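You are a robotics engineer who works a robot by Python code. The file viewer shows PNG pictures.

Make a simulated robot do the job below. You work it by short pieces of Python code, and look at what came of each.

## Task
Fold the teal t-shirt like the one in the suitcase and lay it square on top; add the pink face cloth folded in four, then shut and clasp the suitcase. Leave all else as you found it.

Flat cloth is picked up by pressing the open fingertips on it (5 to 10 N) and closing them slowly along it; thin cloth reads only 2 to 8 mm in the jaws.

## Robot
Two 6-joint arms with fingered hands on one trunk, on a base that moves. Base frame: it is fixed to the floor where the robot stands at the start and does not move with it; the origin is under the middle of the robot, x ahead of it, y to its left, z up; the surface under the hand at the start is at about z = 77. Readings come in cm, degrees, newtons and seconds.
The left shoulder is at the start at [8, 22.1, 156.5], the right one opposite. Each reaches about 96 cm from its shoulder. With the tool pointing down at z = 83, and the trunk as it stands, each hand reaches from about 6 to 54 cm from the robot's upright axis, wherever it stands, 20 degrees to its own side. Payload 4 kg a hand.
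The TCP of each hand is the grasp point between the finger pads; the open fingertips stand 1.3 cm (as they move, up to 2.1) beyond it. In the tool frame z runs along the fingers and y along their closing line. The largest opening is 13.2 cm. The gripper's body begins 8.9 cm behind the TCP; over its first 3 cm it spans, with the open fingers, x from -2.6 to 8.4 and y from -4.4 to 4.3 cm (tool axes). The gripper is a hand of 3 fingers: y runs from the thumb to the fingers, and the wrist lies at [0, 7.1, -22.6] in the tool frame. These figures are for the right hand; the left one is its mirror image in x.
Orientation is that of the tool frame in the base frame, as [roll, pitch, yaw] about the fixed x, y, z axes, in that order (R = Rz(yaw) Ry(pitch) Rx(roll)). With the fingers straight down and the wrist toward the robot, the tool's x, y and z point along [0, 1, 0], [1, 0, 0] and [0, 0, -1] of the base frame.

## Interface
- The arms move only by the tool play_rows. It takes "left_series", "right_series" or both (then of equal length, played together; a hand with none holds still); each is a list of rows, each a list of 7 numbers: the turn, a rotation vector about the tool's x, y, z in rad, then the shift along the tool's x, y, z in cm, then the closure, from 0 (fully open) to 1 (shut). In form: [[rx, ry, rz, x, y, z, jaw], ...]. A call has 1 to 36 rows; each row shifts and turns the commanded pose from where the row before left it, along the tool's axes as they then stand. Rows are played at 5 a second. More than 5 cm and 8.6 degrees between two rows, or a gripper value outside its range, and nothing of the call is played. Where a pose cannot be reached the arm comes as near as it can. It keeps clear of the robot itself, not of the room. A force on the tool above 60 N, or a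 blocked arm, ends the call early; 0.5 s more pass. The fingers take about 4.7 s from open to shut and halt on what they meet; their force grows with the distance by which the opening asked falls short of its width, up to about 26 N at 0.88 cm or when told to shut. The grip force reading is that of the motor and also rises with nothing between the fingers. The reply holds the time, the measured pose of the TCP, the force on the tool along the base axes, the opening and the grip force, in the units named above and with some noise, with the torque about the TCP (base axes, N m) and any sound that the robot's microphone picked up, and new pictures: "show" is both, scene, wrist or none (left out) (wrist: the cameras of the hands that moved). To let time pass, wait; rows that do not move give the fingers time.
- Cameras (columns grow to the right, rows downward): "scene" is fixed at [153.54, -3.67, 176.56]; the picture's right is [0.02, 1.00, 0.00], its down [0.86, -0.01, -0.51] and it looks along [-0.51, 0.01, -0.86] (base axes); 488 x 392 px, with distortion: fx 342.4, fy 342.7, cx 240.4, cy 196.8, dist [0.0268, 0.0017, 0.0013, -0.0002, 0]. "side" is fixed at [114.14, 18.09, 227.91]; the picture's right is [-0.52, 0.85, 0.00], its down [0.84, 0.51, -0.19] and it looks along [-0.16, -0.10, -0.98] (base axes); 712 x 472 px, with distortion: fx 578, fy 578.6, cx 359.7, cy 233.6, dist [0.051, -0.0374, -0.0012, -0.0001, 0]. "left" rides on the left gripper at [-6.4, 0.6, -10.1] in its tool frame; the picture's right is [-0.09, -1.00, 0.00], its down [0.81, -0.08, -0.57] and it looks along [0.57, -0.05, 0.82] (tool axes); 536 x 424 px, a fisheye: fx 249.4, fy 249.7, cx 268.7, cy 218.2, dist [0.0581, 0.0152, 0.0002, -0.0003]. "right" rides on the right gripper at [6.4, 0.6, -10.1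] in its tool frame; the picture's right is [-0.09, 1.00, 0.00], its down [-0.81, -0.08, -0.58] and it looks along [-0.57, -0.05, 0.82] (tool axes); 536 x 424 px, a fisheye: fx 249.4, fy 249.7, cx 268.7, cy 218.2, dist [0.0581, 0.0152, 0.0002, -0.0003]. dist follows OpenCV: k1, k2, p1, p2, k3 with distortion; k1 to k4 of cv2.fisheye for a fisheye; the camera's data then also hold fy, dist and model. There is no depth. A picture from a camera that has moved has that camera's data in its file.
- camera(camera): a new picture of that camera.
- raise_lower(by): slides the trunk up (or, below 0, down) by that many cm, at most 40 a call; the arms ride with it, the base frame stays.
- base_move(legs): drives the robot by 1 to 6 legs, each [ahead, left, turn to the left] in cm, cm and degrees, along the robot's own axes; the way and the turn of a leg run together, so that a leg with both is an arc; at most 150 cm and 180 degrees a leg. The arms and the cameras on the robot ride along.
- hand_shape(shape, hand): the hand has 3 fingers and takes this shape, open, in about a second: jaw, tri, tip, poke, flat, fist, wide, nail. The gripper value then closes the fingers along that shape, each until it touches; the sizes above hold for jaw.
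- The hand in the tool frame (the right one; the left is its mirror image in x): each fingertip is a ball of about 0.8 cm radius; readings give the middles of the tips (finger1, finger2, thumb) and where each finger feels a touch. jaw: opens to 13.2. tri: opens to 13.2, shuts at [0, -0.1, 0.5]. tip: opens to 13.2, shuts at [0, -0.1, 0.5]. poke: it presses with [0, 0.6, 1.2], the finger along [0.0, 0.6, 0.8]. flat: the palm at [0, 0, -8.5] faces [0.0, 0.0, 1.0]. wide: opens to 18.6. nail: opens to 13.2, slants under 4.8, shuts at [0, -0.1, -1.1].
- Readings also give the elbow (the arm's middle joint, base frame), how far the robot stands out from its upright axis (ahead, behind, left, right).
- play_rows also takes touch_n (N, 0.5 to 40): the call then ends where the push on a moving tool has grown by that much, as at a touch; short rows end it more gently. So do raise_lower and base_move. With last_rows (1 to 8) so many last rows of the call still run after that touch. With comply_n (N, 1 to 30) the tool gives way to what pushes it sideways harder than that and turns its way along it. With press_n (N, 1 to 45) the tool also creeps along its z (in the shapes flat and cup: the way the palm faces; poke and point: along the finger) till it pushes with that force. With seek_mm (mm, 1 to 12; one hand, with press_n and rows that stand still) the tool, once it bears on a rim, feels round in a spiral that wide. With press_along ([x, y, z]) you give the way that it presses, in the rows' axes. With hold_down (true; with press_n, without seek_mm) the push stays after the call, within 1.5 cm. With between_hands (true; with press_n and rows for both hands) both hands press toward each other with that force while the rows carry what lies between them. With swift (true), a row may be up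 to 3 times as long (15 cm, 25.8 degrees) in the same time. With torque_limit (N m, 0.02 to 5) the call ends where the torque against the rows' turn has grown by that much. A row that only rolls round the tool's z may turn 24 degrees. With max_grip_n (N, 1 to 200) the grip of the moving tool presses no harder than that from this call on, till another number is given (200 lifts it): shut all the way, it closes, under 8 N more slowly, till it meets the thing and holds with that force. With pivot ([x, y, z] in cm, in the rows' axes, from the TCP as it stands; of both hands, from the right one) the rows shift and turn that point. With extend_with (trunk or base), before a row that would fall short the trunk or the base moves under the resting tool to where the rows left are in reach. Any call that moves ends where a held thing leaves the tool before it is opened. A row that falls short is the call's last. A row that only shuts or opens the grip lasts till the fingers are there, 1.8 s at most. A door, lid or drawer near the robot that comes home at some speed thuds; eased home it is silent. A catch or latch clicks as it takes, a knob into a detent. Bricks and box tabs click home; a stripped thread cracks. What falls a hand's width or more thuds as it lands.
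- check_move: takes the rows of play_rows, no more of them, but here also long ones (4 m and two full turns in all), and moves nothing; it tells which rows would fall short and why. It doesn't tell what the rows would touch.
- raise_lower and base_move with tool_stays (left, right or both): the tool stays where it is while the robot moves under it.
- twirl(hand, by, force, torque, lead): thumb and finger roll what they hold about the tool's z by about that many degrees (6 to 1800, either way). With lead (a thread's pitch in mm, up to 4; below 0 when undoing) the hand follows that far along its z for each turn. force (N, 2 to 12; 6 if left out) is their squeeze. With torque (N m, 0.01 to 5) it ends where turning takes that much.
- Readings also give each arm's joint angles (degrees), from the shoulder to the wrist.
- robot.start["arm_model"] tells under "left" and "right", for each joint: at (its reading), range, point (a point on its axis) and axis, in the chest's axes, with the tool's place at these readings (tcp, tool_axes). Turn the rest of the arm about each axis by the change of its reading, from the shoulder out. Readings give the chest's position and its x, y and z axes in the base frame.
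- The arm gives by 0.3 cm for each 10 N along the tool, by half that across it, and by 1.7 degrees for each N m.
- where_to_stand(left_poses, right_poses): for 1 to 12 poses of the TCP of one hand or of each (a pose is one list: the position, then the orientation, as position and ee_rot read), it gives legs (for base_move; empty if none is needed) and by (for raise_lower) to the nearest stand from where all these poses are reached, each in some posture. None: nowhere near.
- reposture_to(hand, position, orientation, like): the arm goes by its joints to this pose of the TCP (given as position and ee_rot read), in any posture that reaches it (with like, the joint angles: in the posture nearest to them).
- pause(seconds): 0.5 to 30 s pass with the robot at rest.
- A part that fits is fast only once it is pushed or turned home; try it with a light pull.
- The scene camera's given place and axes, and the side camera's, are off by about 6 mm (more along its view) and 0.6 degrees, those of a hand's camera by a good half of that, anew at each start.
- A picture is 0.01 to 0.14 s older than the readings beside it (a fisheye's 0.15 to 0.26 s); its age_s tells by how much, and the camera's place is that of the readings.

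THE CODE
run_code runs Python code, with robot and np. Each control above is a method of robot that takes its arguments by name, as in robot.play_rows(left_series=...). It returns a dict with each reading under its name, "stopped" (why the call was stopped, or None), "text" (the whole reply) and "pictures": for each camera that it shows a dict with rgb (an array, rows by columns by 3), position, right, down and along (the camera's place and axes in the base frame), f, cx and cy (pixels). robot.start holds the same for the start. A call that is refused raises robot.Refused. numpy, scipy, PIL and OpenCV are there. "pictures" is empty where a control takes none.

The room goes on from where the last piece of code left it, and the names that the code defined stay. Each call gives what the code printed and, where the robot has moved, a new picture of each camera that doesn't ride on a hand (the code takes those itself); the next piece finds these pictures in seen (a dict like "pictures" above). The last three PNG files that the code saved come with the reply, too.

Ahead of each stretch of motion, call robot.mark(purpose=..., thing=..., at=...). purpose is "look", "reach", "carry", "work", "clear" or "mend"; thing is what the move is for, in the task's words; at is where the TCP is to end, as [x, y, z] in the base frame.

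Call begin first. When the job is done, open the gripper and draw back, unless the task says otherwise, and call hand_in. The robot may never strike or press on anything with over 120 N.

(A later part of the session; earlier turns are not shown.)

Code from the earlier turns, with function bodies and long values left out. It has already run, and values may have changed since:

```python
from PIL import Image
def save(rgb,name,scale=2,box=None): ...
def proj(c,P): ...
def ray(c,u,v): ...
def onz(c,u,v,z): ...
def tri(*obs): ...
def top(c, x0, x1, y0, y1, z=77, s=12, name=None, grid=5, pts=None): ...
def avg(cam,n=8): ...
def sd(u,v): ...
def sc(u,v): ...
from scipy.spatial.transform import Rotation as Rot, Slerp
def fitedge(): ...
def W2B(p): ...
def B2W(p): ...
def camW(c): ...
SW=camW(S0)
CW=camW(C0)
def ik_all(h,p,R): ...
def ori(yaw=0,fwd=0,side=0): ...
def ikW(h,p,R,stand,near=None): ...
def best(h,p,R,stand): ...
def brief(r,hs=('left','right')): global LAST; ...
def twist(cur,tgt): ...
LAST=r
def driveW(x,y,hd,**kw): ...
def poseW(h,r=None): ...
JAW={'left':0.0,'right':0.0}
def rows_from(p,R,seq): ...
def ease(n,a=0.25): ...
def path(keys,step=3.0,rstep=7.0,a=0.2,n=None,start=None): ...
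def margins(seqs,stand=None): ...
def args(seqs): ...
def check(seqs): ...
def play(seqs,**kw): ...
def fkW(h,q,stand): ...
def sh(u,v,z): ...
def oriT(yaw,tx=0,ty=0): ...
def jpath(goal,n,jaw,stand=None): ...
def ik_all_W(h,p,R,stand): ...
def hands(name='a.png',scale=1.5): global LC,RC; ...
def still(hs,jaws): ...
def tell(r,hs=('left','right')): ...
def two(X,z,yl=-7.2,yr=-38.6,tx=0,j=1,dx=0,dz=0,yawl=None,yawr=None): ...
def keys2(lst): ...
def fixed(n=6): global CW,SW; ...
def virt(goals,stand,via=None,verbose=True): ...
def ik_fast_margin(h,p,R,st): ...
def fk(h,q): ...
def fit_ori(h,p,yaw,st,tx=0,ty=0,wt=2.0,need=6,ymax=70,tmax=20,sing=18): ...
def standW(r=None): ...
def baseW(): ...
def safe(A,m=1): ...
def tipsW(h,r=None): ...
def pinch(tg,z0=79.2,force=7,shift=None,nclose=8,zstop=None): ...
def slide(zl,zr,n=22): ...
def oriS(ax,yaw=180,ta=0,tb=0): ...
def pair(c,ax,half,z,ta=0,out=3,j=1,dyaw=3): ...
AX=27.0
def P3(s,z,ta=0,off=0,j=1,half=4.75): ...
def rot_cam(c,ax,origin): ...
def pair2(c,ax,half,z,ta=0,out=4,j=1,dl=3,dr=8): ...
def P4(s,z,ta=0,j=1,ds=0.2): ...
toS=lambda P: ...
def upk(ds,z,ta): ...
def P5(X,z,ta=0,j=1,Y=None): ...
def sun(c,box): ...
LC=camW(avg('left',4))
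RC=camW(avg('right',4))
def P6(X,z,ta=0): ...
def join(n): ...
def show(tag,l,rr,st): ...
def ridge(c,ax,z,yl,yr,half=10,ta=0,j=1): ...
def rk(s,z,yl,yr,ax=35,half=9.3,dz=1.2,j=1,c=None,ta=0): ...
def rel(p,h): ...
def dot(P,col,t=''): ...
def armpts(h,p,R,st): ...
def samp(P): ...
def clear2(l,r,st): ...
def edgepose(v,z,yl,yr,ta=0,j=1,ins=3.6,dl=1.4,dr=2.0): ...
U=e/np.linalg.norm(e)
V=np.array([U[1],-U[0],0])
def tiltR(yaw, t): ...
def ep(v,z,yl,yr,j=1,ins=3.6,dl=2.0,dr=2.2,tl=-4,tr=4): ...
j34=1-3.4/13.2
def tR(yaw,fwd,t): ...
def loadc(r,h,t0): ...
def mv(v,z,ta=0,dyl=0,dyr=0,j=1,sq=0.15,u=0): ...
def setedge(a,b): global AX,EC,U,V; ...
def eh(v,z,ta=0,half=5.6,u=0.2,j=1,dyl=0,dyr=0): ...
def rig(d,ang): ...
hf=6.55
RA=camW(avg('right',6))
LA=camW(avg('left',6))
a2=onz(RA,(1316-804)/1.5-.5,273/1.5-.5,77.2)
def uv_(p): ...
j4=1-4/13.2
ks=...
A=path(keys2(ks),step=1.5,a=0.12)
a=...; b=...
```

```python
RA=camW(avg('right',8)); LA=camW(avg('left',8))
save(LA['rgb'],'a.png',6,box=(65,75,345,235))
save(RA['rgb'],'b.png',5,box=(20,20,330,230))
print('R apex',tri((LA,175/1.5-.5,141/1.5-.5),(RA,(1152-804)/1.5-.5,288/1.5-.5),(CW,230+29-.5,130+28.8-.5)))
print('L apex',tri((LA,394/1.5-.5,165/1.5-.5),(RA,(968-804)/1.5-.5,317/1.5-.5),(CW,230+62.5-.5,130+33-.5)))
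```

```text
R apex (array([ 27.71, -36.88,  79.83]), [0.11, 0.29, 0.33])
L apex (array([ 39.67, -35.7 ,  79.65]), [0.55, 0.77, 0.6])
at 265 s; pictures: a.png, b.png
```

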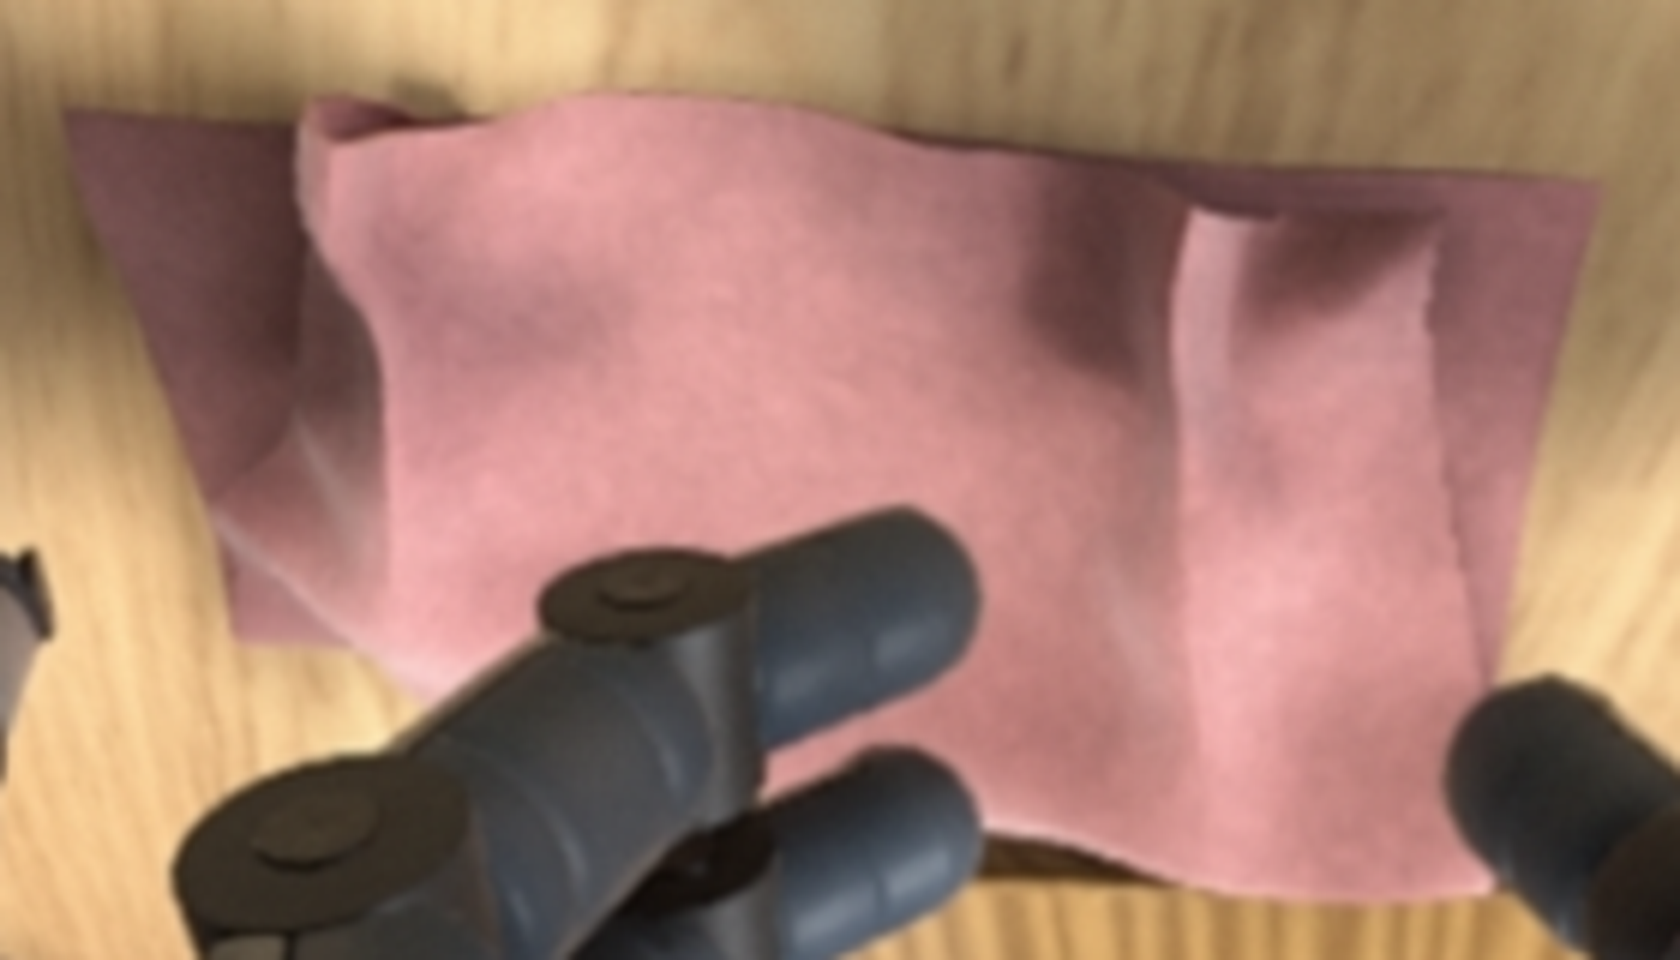

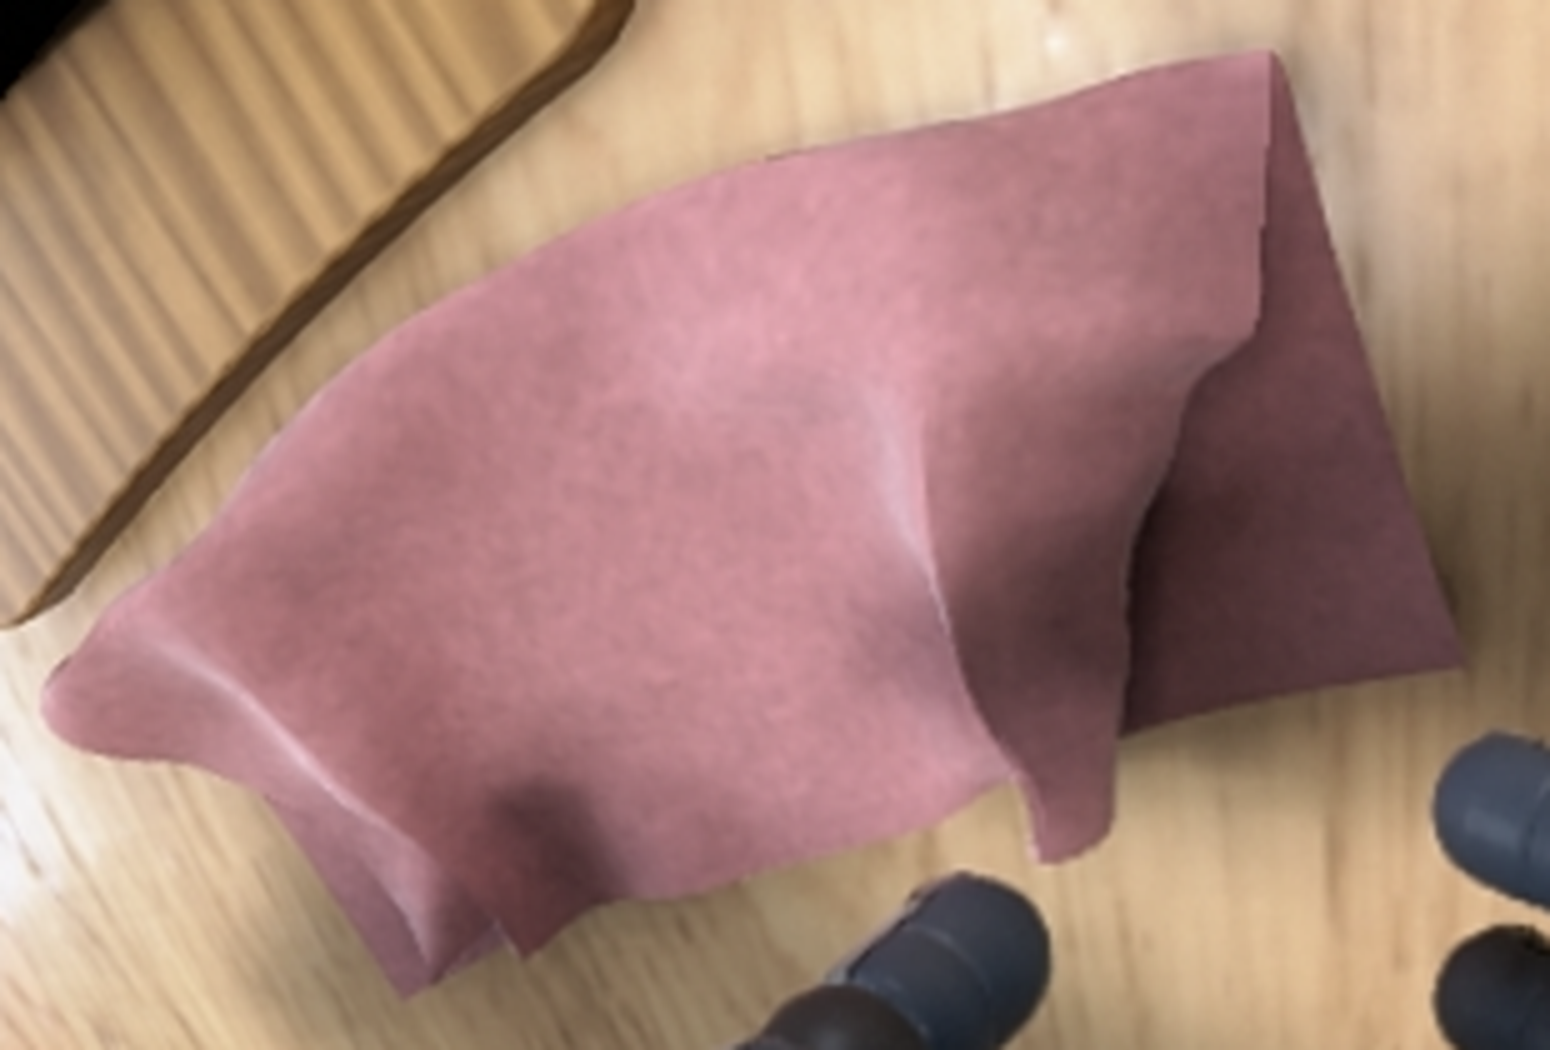

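```python
a=onz(LA,65+65/6-.5,75+108/6-.5,77.2); b=onz(LA,65+1605/6-.5,75+182/6-.5,77.2); a2=onz(RA,20+1465/5-.5,20+665/5-.5,77.2); b2=onz(RA,20+402/5-.5,20+1000/5-.5,77.2)
print(a,a2,b,b2); setedge((a+a2)/2,(b*2+b2)/3)
print('fold R end',uv_(onz(RA,20+1278/5-.5,20+50/5-.5,77.4)))
for px in ((770,160),(600,218),(400,328)): print(px,[uv_(onz(RA,20+px[0]/5-.5,20+px[1]/5-.5,z)) for z in (77.5,78.3)])
for px in ((300,603),(450,605),(550,598),(700,552)): print('CW',px,[uv_(onz(CW,230+px[0]/10-.5,130+px[1]/10-.5,z)) for z in (77.5,78.3)])
for px in ((1130,535),(1250,575),(1400,592)): print('SW',px,[uv_(onz(SW,330+(px[0]-900)/7.227-.5,185+px[1]/7.222-.5,z)) for z in (77.5,78.3)])
def f2(z,vl=1.7,vr=9.9,u=0,out=5,dl=4,dr=8,fw=1.2,j=1):
    a=EC+u*U+vl*V; b=EC+u*U+vr*V; a[2]=z; b[2]=z
    return (a,tR(180+AX+dl,fw,-out),j),(b,tR(180+AX-dr,fw,out),j)
for st in (standW(),(-14,-45,0,147),(-15,-52,0,147),(-16,-57,0,147)):
    print(np.round(st),[clear2(*f2(z),st) for z in (78.4,84,92)])
A=path(keys2([f2(83,j=j34),f2(78.4,j=j34)])); check(A)
```

```text
[ 20.81466028 -38.95464781  77.2       ] [ 20.69209832 -38.59660626  77.2       ] [ 44.5252207 -33.6489502  77.2      ] [ 44.63686284 -33.1574997   77.2       ]
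edge [ 32.7 -36.1   0. ] 12.5 24.4
fold R end (-11.8, 10.5, 77.4)
(770, 160) [(-4.0, 11.5, 77.5), (-4.2, 11.4, 78.3)]
(600, 218) [(-1.0, 11.8, 77.5), (-1.4, 11.7, 78.3)]
(400, 328) [(3.3, 11.9, 77.5), (2.7, 11.7, 78.3)]
CW (300, 603) [(-5.1, 11.4, 77.5), (-5.2, 11.9, 78.3)]
CW (450, 605) [(-0.0, 11.4, 77.5), (-0.1, 11.9, 78.3)]
CW (550, 598) [(3.4, 11.1, 77.5), (3.3, 11.6, 78.3)]
CW (700, 552) [(8.7, 9.2, 77.5), (8.5, 9.7, 78.3)]
SW (1130, 535) [(-1.7, 13.8, 77.5), (-1.6, 13.9, 78.3)]
SW (1250, 575) [(2.8, 12.7, 77.5), (2.8, 12.8, 78.3)]
SW (1400, 592) [(7.7, 10.2, 77.5), (7.7, 10.4, 78.3)]
[-14. -35.  -0. 147.] [(57, 4, np.float64(10.8), np.float64(18.3)), (49, 3, np.float64(10.8), np.float64(18.5)), (38, 3, np.float64(10.8), np.float64(19.2))]
[-14 -45   0 147] [(46, 25, np.float64(10.8), np.float64(16.7)), (41, 22, np.float64(10.8), np.float64(17.1)), (35, 18, np.float64(10.8), np.float64(17.8))]
[-15 -52   0 147] [(32, 36, np.float64(10.8), np.float64(15.6)), (28, 31, np.float64(10.8), np.float64(16.0)), (24, 26, np.float64(10.8), np.float64(16.8))]
[-16 -57   0 147] [(21, 43, np.float64(10.8), np.float64(14.9)), (18, 37, np.float64(10.8), np.float64(15.4)), (15, 31, np.float64(10.8), np.float64(16.2))]
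n 7 max step [(np.float64(2.94), np.float64(1.7)), (np.float64(3.93), np.float64(1.2))]
every row is in reach
left fingertips at the last pose, as now bent (base frame): [[81.1, 5.9, 77.7], [83.5, 6.1, 78.0], [82.0, 11.7, 77.8]]
right fingertips at the last pose, as now bent (base frame): [[91.0, 5.6, 77.9], [88.7, 6.0, 78.1], [90.8, 11.4, 77.9]]
at 265 s; pictures: scene, side
```

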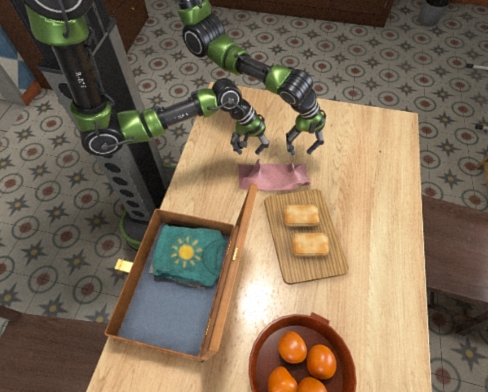

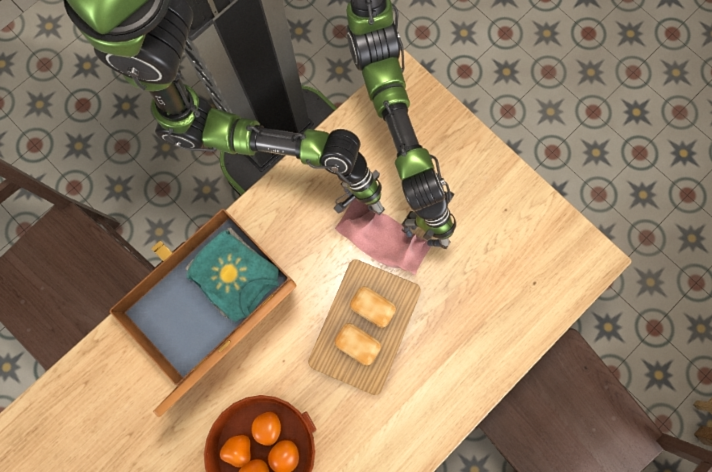

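```python
print('flap tip',uv_(onz(LA,65+430/6-.5,75+118/6-.5,77.4)),uv_(onz(LA,65+470/6-.5,75+122/6-.5,77.4)))
j38=1-3.9/13.2
k1=f2(84.5,j=j38); k2=f2(80.6,j=j38)
A=path(keys2([k1,k2]),step=2.2); margins(A); check(A)
if safe(A):
    robot.mark(purpose='reach',thing='pink face cloth',at=W2B(f2(78.4)[1][0]).tolist())
    r=play(A); hands()
    top(LC,15,50,-55,-25,z=77.4,s=24,name='b.png',pts=list(tipsW('left'))+list(tipsW('right')))
    top(RC,15,50,-55,-25,z=77.4,s=24,name='c.png',pts=list(tipsW('left'))+list(tipsW('right')))
    print([uv_(p) for p in tipsW('left')],[uv_(p) for p in tipsW('right')])
```

```text
flap tip (-4.6, 0.5, 77.4) (-3.9, 0.6, 77.4)
left 9 margins [39, 41, 44, 47, 48, 48, 49, 53, 54]
   max joint step [2. 3. 0. 4. 3. 3. 3.] end q [ -37.    6.    0.   79.  -33.  -60. -114.]
right 9 margins [24, 18, 13, 9, 6, 4, 3, 3, 3]
   max joint step [5. 2. 0. 4. 4. 4. 6.] end q [ -14.   -3.    0.   88.   -3.  -47. -168.]
n 9 max step [(np.float64(2.26), np.float64(1.3)), (np.float64(3.04), np.float64(0.9))]
every row is in reach
left fingertips at the last pose, as now bent (base frame): [[81.1, 5.9, 79.9], [83.4, 6.0, 80.3], [82.0, 11.7, 80.0]]
right fingertips at the last pose, as now bent (base frame): [[91.0, 5.6, 80.1], [88.6, 6.0, 80.3], [90.7, 11.4, 80.1]]
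t 267.3 stopped: None
  left W [ 33.04 -37.79  80.64] z [ 0.01 -0.09 -1.  ] yaw -163.7 F [-0.1  0.9  0.2] w 3.72 g 0.1 q [ -38    6    0   79  -33  -60 -114]
  right W [ 34.78 -45.88  80.62] z [-0.03  0.08 -1.  ] yaw -175.4 F [-0.3  0.3 -0.3] w 3.8 g 0.1 q [ -14   -3    0   89   -3  -47 -168]
  > left joints allow a turn about the tool's z of: [40.0, -20.0]
  > right joints allow a turn about the tool's z of: [20.0, 0.0]
[(-2.8, 0.7, 80.0), (-2.6, 3.2, 80.3), (2.9, 1.6, 80.1)] [(-2.9, 10.7, 80.1), (-2.6, 8.5, 80.4), (2.9, 10.3, 80.1)]
at 267 s; pictures: scene, side, a.png, b.png, c.png
```

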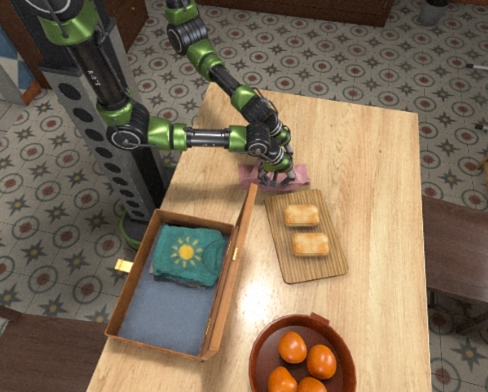

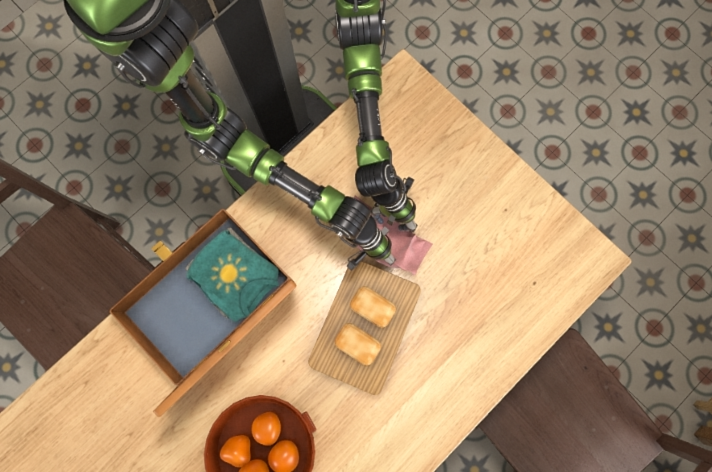

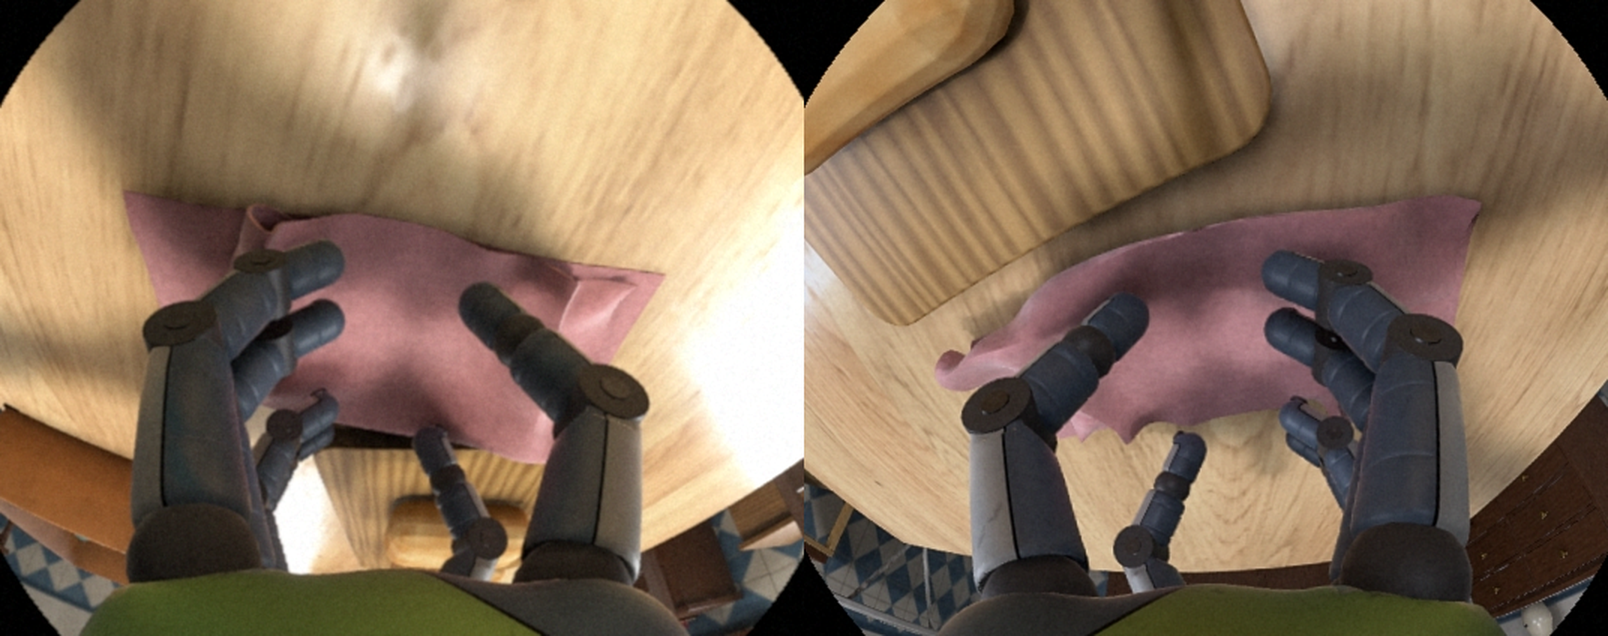

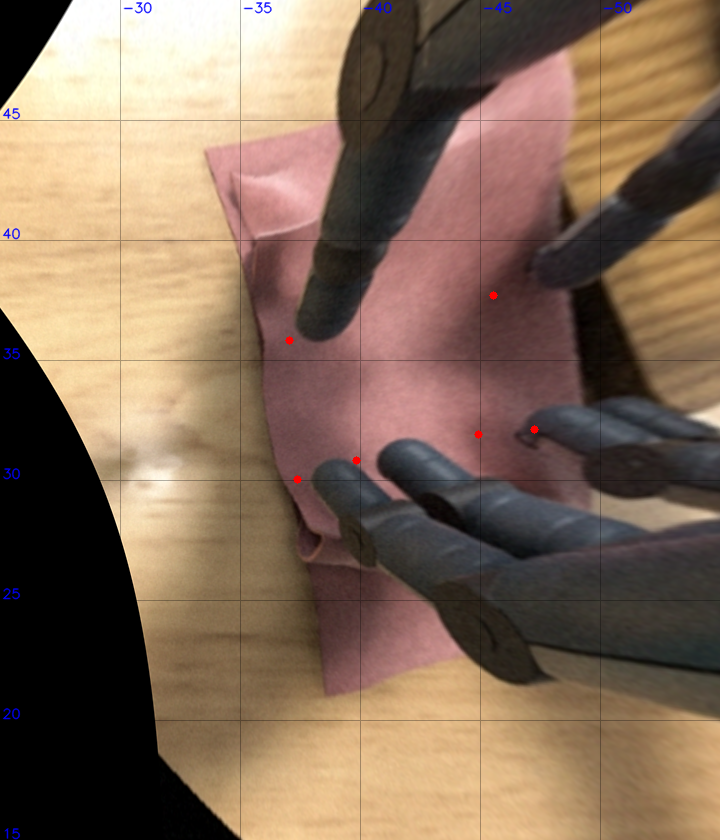

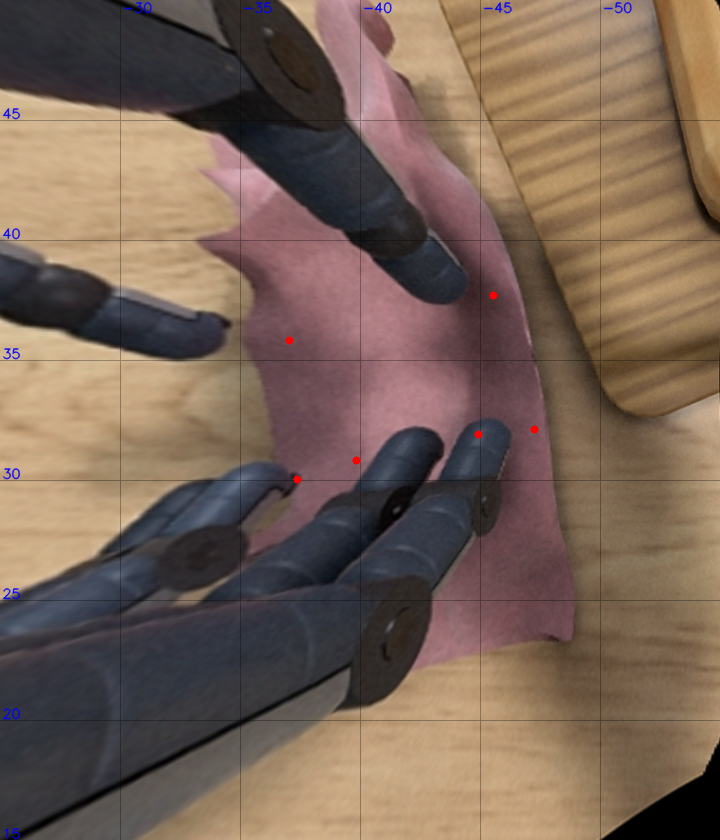

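```python
T0={h:np.array(LAST[h+'_wrist_torque']) for h in ('left','right')}
ks=[f2(z,j=j38,vr=9.8) for z in (80.0,79.5,79.2,78.95,78.7,78.45,78.2,77.95)]
r=play(keys2(ks),touch_n=3.5)
r=robot.play_rows(**still(['left','right'],[j38]*4),press_n=8); tell(r)
for h in T0: print(h,'load centre',loadc(r,h,T0[h]).round(2),tipsW(h)[:,2].round(2))
hands()
```

```text
t 269.3 stopped: stopped in row 7 (left hand): the force on the tool changed by as much as was asked; the commanded pose now lies on the row's line, as far along as the tool got
  left W [ 33.1  -37.79  78.78] z [ 0.   -0.09 -1.  ] yaw -163.6 F [-1.1  0.9  1.8] w 3.84 g 0.1 q [ -38    6    0   75  -34  -58 -111]
  right W [ 34.87 -45.68  78.68] z [-0.03  0.09 -1.  ] yaw -175.4 F [-0.5  0.4  0.6] w 3.8 g 0.1 q [ -14   -2    0   84   -3  -43 -168]
  > left joints allow a turn about the tool's z of: [40.0, -20.0]
  > right joints allow a turn about the tool's z of: [20.0, 0.0]
  > stopped in row 7 (left hand): the force on the tool changed by as much as was asked; the commanded pose now lies on the row's line, as far along as the tool got
t 270.8 stopped: None
  left W [ 33.01 -37.81  78.64] z [ 0.01 -0.09 -1.  ] yaw -163.7 F [-1.   2.   8.2] w 3.92 g 0.0 q [ -38    7    0   74  -34  -57 -111]
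  right W [ 34.91 -45.63  78.6 ] z [-0.02  0.09 -1.  ] yaw -175.5 F [-1.1 -2.  10.4] w 3.84 g 0.0 q [ -14   -2    0   84   -3  -43 -167]
   left {'fingertips': [[-1.16, 2.72, 0.49], [1.3, 2.72, 0.51], [-0.04, -2.81, 0.4]]}
   right {'fingertips': [[1.15, 2.72, 0.49], [-1.12, 2.78, 0.39], [0.05, -2.8, 0.46]]}
left load centre [-1.34 -0.02 -0.12] [78.1  78.3  78.18]
right load centre [ 0.14 -0.72 -0.02] [78.05 78.35 78.1 ]
at 271 s; pictures: scene, side, a.png
```

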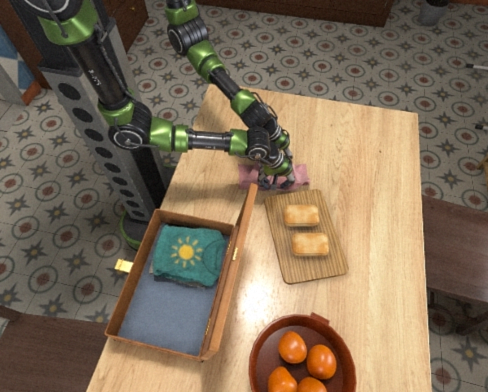

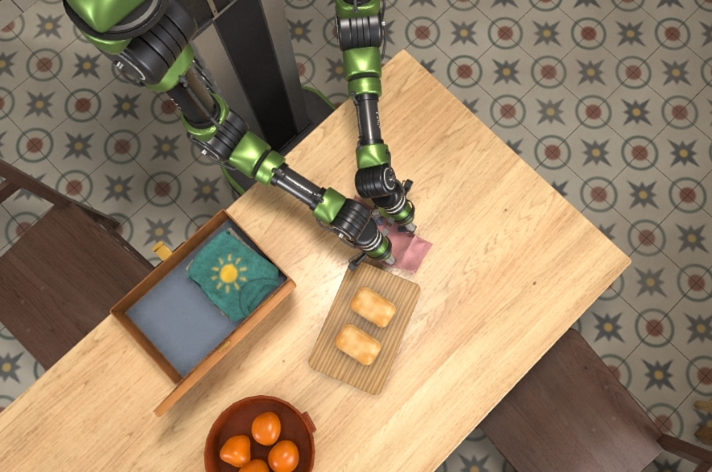

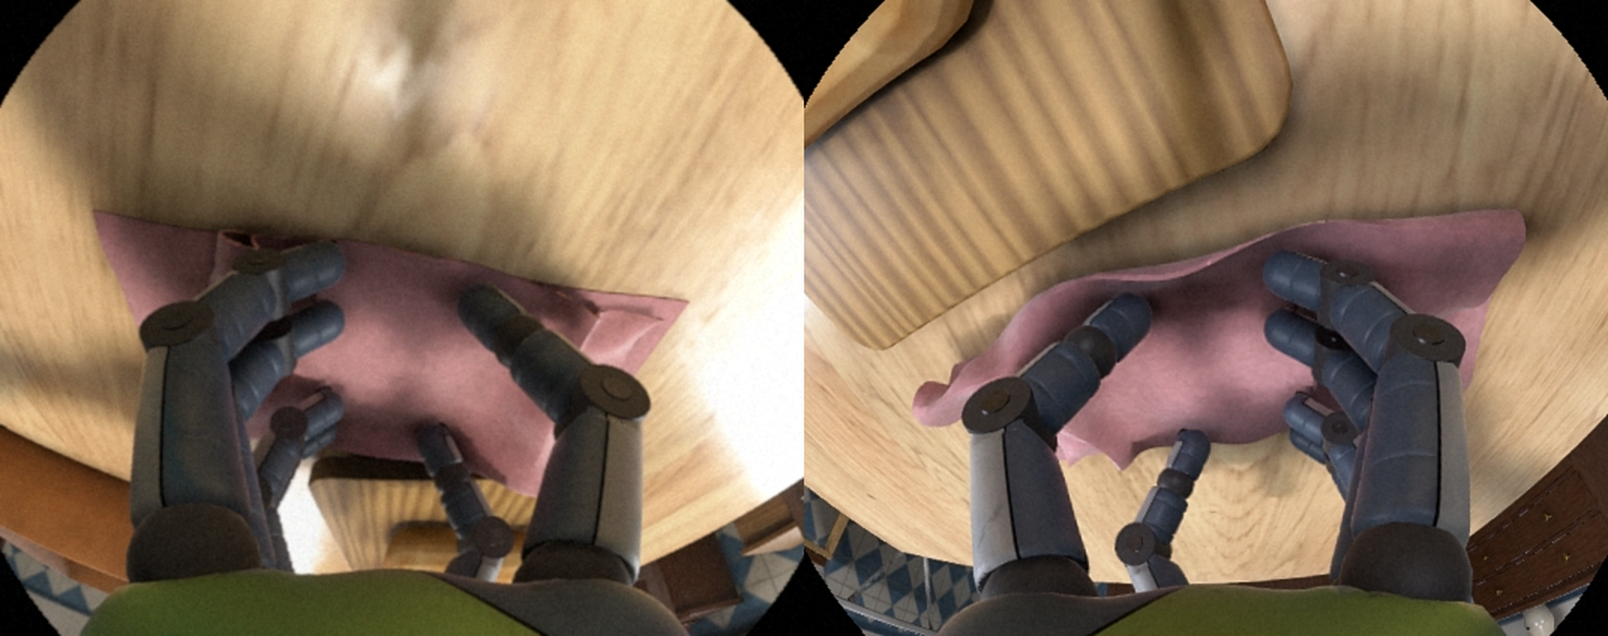

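```python
robot.mark(purpose='work',thing='pink face cloth',at=W2B(f2(78.4)[1][0]).tolist())
n=9
rows=[[-float(np.radians(.1)),0,0,0,0,0,float(j)] for j in np.linspace(j38,1,n+1)[1:]]+[[0,0,0,0,0,0,1]]*2
r=robot.play_rows(left_series=rows,right_series=rows,press_n=8); tell(r); JAW['left']=JAW['right']=1
hands(); fixed(4)
top(LC,15,50,-55,-25,z=77.3,s=24,name='b.png',pts=[poseW('left')[0],poseW('right')[0]])
top(RC,15,50,-55,-25,z=77.3,s=24,name='c.png',pts=[poseW('left')[0],poseW('right')[0]])
```

```text
t 273.1 stopped: None
  left W [ 33.14 -37.92  78.45] z [-0.01 -0.09 -1.  ] yaw -163.3 F [-1.7  1.   8. ] w 1.28 g 25.7 q [ -38    7    0   73  -33  -57 -111]
  right W [ 34.83 -45.6   78.35] z [-0.04  0.08 -1.  ] yaw -175.5 F [-1.5  0.8  7. ] w 1.56 g 26.4 q [ -14   -1    0   83   -3  -43 -168]
   left {'fingertips': [[-1.2, 1.03, 0.3], [1.18, 0.93, 0.33], [0.02, -0.58, 0.0]]}
   right {'fingertips': [[1.15, 1.02, 0.29], [-1.28, 1.06, 0.31], [0.1, -0.59, -0.13]]}
at 273 s; pictures: scene, side, a.png, b.png, c.png
```

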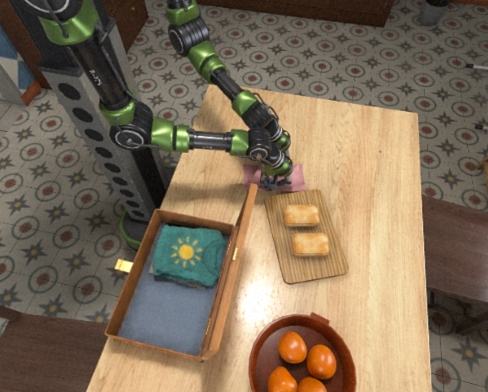

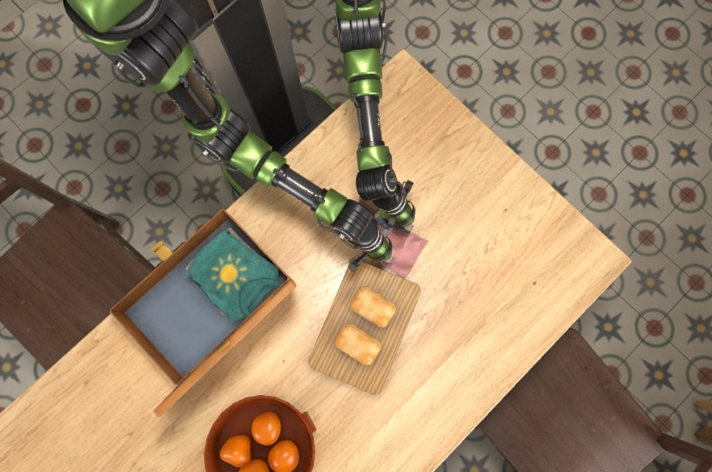

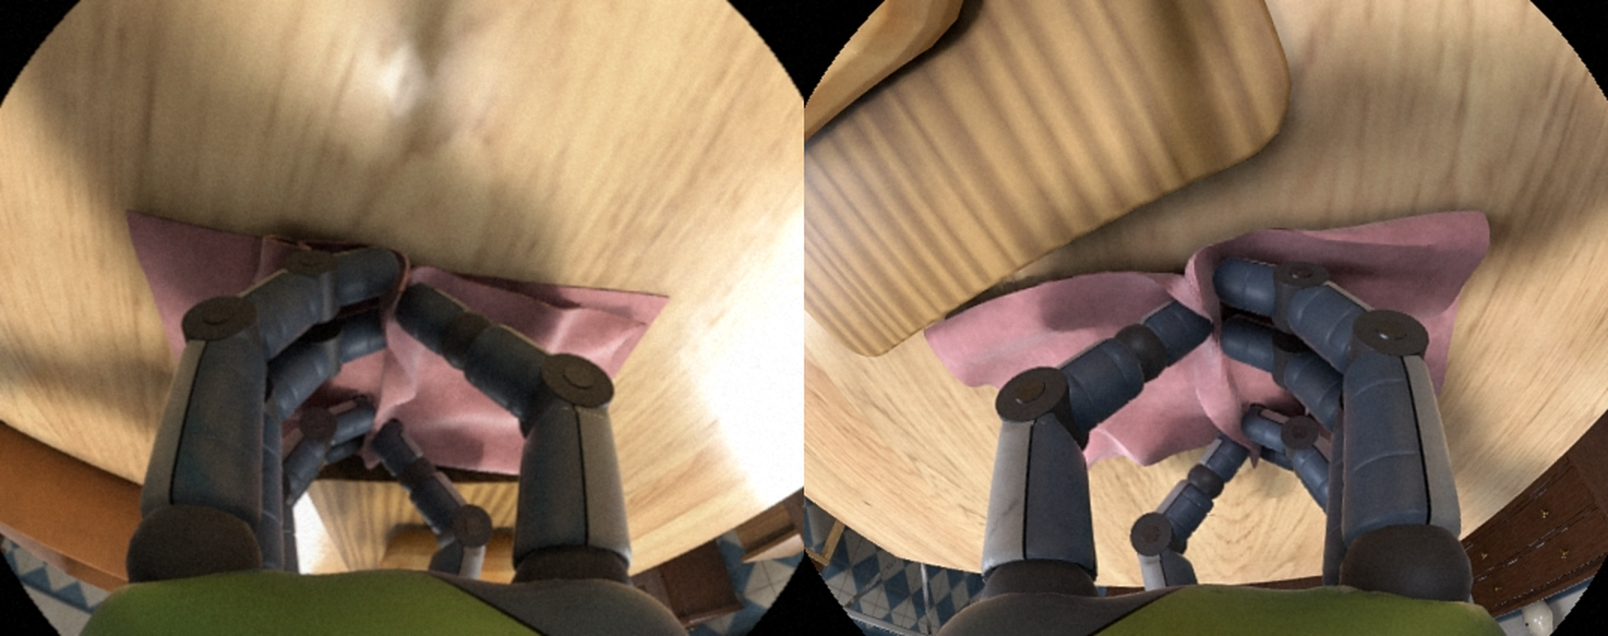

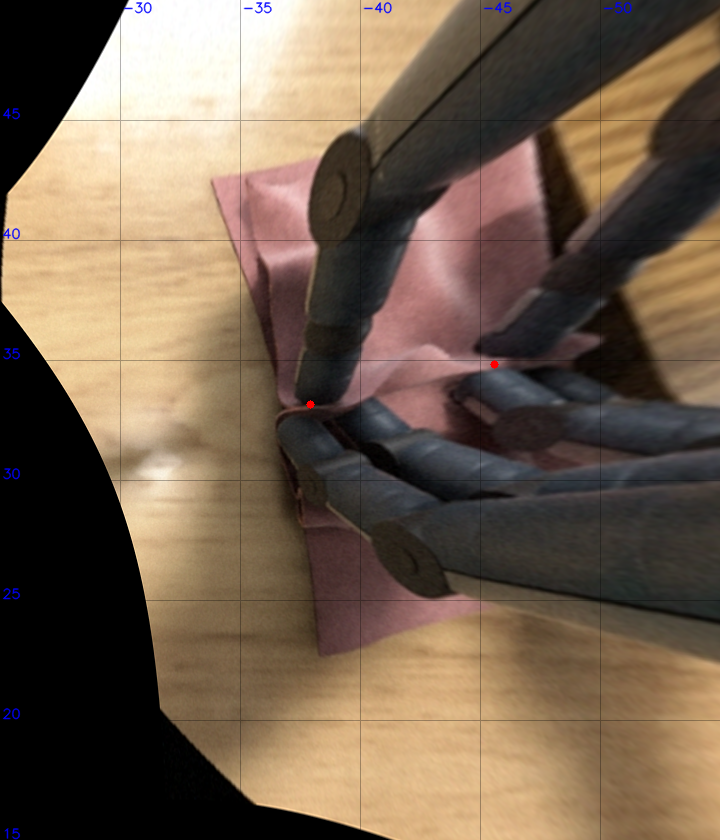

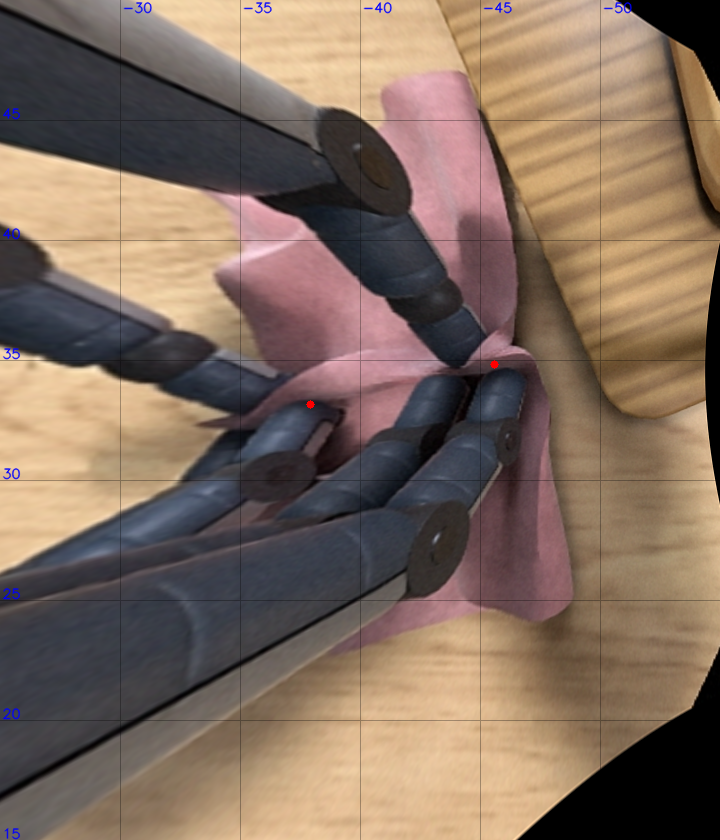

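```python
pl0,Rl0=poseW('left'); pr0,Rr0=poseW('right'); m0=(pl0+pr0)/2
hv=np.linalg.norm((pl0-pr0)[:2])/2; print(hv)
def hang(c,ax,z,tw=0,ta=0,half=None,j=1,xo=0):
    """strip axis heading ax; tw twists both hands about the upright; ta<0 leans the hands' tops forward"""
    Z=lambda a:Rot.from_euler('z',a,degrees=True).as_matrix()
    b=np.array([-np.sin(np.radians(ax)),np.cos(np.radians(ax)),0]); T=Rot.from_rotvec(-b*np.radians(ta)).as_matrix()
    c=np.array([c[0],c[1],z],float); h=half or hv
    Rl=T@Z(ax-AX+tw)@Rl0@Rot.from_euler('y',xo,degrees=True).as_matrix(); Rr=T@Z(ax-AX+tw)@Rr0@Rot.from_euler('y',-xo,degrees=True).as_matrix()
    return (c+h*b,Rl,j),(c-h*b,Rr,j)
print(hang(m0,AX,80,ta=-20)[0][1][:,2], hang(m0,AX,80,xo=3)[0][1][:,2])
A=path(keys2([hang(m0,AX,85.5)]),step=1.6); margins(A)
robot.mark(purpose='work',thing='pink face cloth',at=W2B([pr0[0],pr0[1],95.5]).tolist())
r=play(A)
if not r['stopped']:
    r=robot.raise_lower(by=10); brief(r); print(standW())
hands(); fixed(6)
a=Image.fromarray(CW['rgb'].astype(np.uint8)).crop((230,110,320,195)).resize((810,765),Image.BICUBIC)
Image.fromarray(np.array(a)).save('c.png')
top(SW,-90,40,-130,0,z=0,s=6,name='b.png',grid=10)
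```

```text
3.931148051142315
[-0.33781675 -0.16485146 -0.92666274] [ 0.00826195 -0.14108901 -0.98996244]
left 6 margins [56, 54, 52, 50, 48, 47]
   max joint step [0. 1. 0. 3. 1. 2. 2.] end q [ -37.    6.    0.   87.  -30.  -68. -119.]
right 6 margins [4, 4, 4, 3, 3, 3]
   max joint step [0. 0. 0. 3. 0. 2. 0.] end q [ -14.   -3.    0.   97.   -2.  -56. -168.]
t 274.8 stopped: None
  left W [ 33.03 -37.83  85.14] z [-0.01 -0.09 -1.  ] yaw -163.4 F [-0.1 -2.8 -0.3] w 1.24 g 25.9 q [ -38    5    0   87  -30  -68 -118]
  right W [ 34.88 -45.61  85.2 ] z [-0.04  0.09 -1.  ] yaw -175.5 F [-1.1  3.1 -0.6] w 1.24 g 26.0 q [ -14   -3    0   97   -2  -55 -168]
  > left joints allow a turn about the tool's z of: [40.0, -20.0]
  > right joints allow a turn about the tool's z of: [20.0, 0.0]
t 276.6 stopped: None
  left W [ 32.98 -37.87  95.03] z [-0.01 -0.09 -1.  ] yaw -163.4 F [ 0.4 -1.3 -1. ] w 1.24 g 25.8 q [ -38    5    0   87  -30  -67 -118]
  right W [ 34.82 -45.63  95.11] z [-0.04  0.09 -1.  ] yaw -175.5 F [-1.1  2.5 -0.5] w 1.2 g 25.8 q [ -14   -3    0   96   -2  -55 -168]
(np.float64(-14.255801828058068), np.float64(-34.56832530278457), -0.10000000000000853, np.float64(157.06999999999996))
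at 278 s; pictures: scene, side, a.png, c.png, b.png
```

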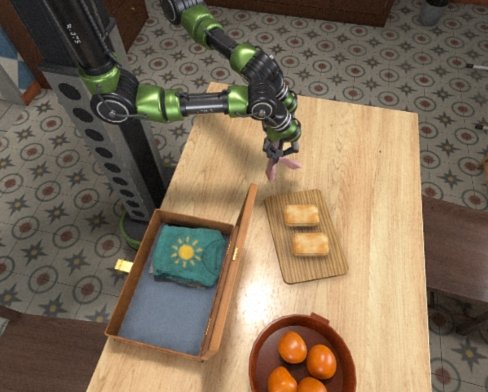

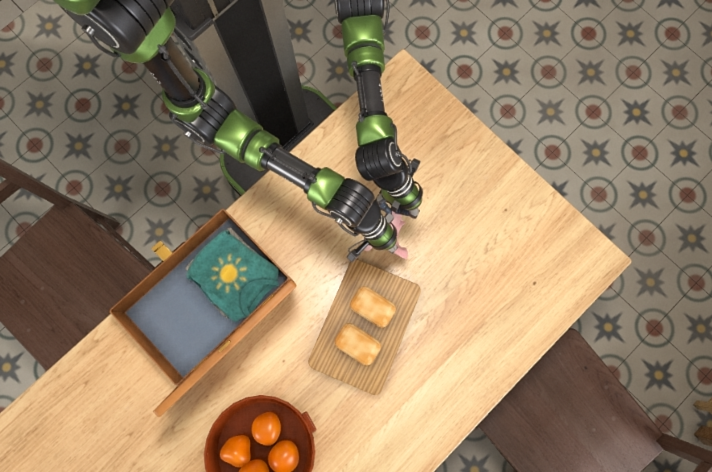

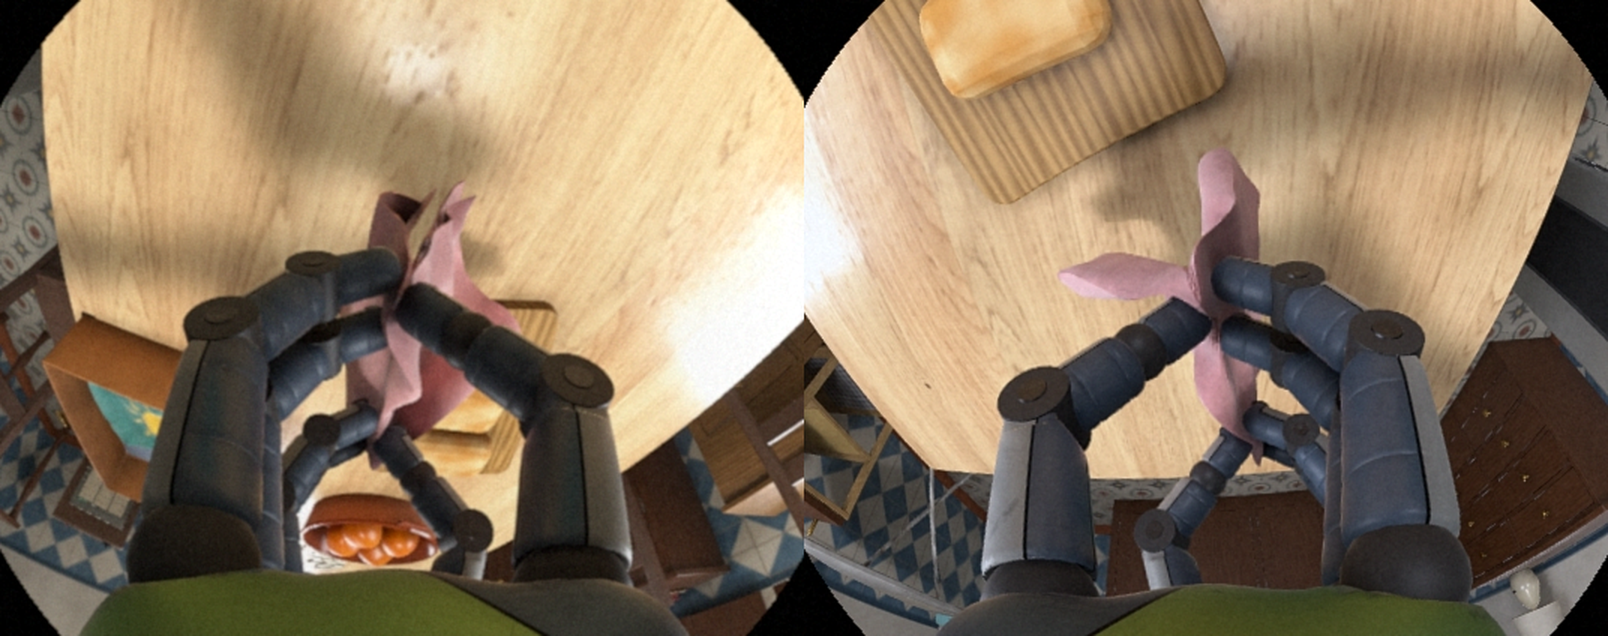

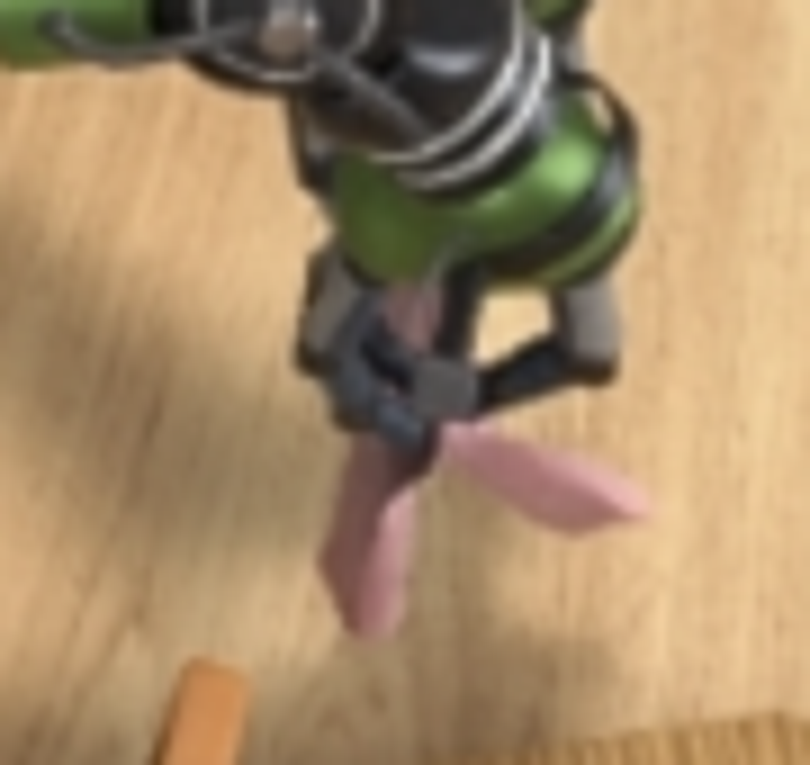

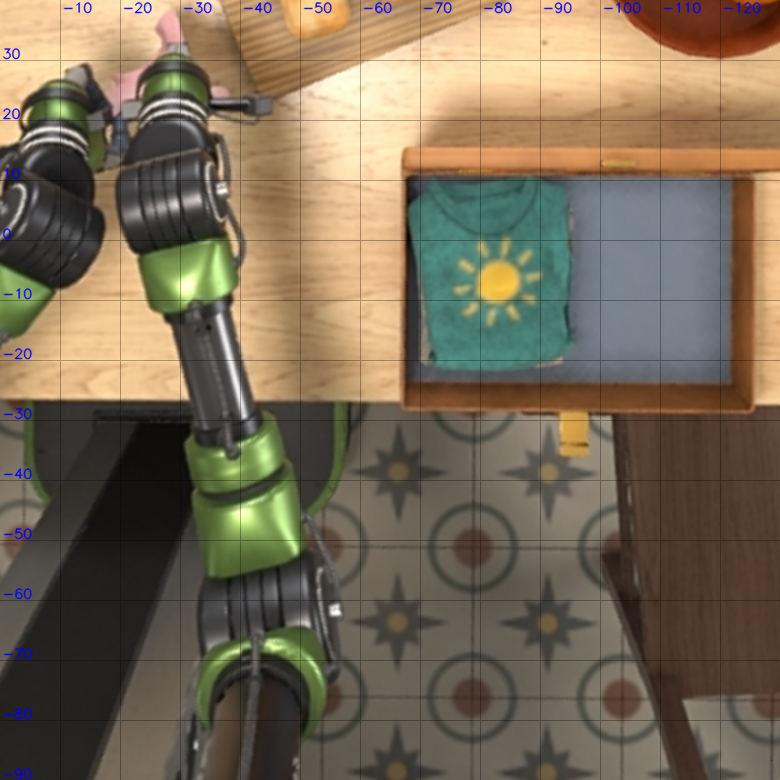

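```python
RA=camW(avg('right',8)); LA=camW(avg('left',8))
save(LA['rgb'],'a.png',7,box=(205,105,365,275))
save(RA['rgb'],'b.png',5,box=(150,85,330,320))
save(SW['rgb'],'c.png',8,box=(340,185,440,280))
print('far fold end',tri((RA,(1060-804)/1.5-.5,277/1.5-.5),(CW,230+650/9-.5,110+510/9-.5)))
print('near fold end',tri((RA,(1218-804)/1.5-.5,151/1.5-.5),(CW,230+375/9-.5,110+635/9-.5)))
```

```text
far fold end (array([ 42.27, -43.32,  88.42]), [0.17, 0.17])
near fold end (array([ 33.7 , -48.09,  84.3 ]), [0.13, 0.13])
at 278 s; pictures: a.png, b.png, c.png
```

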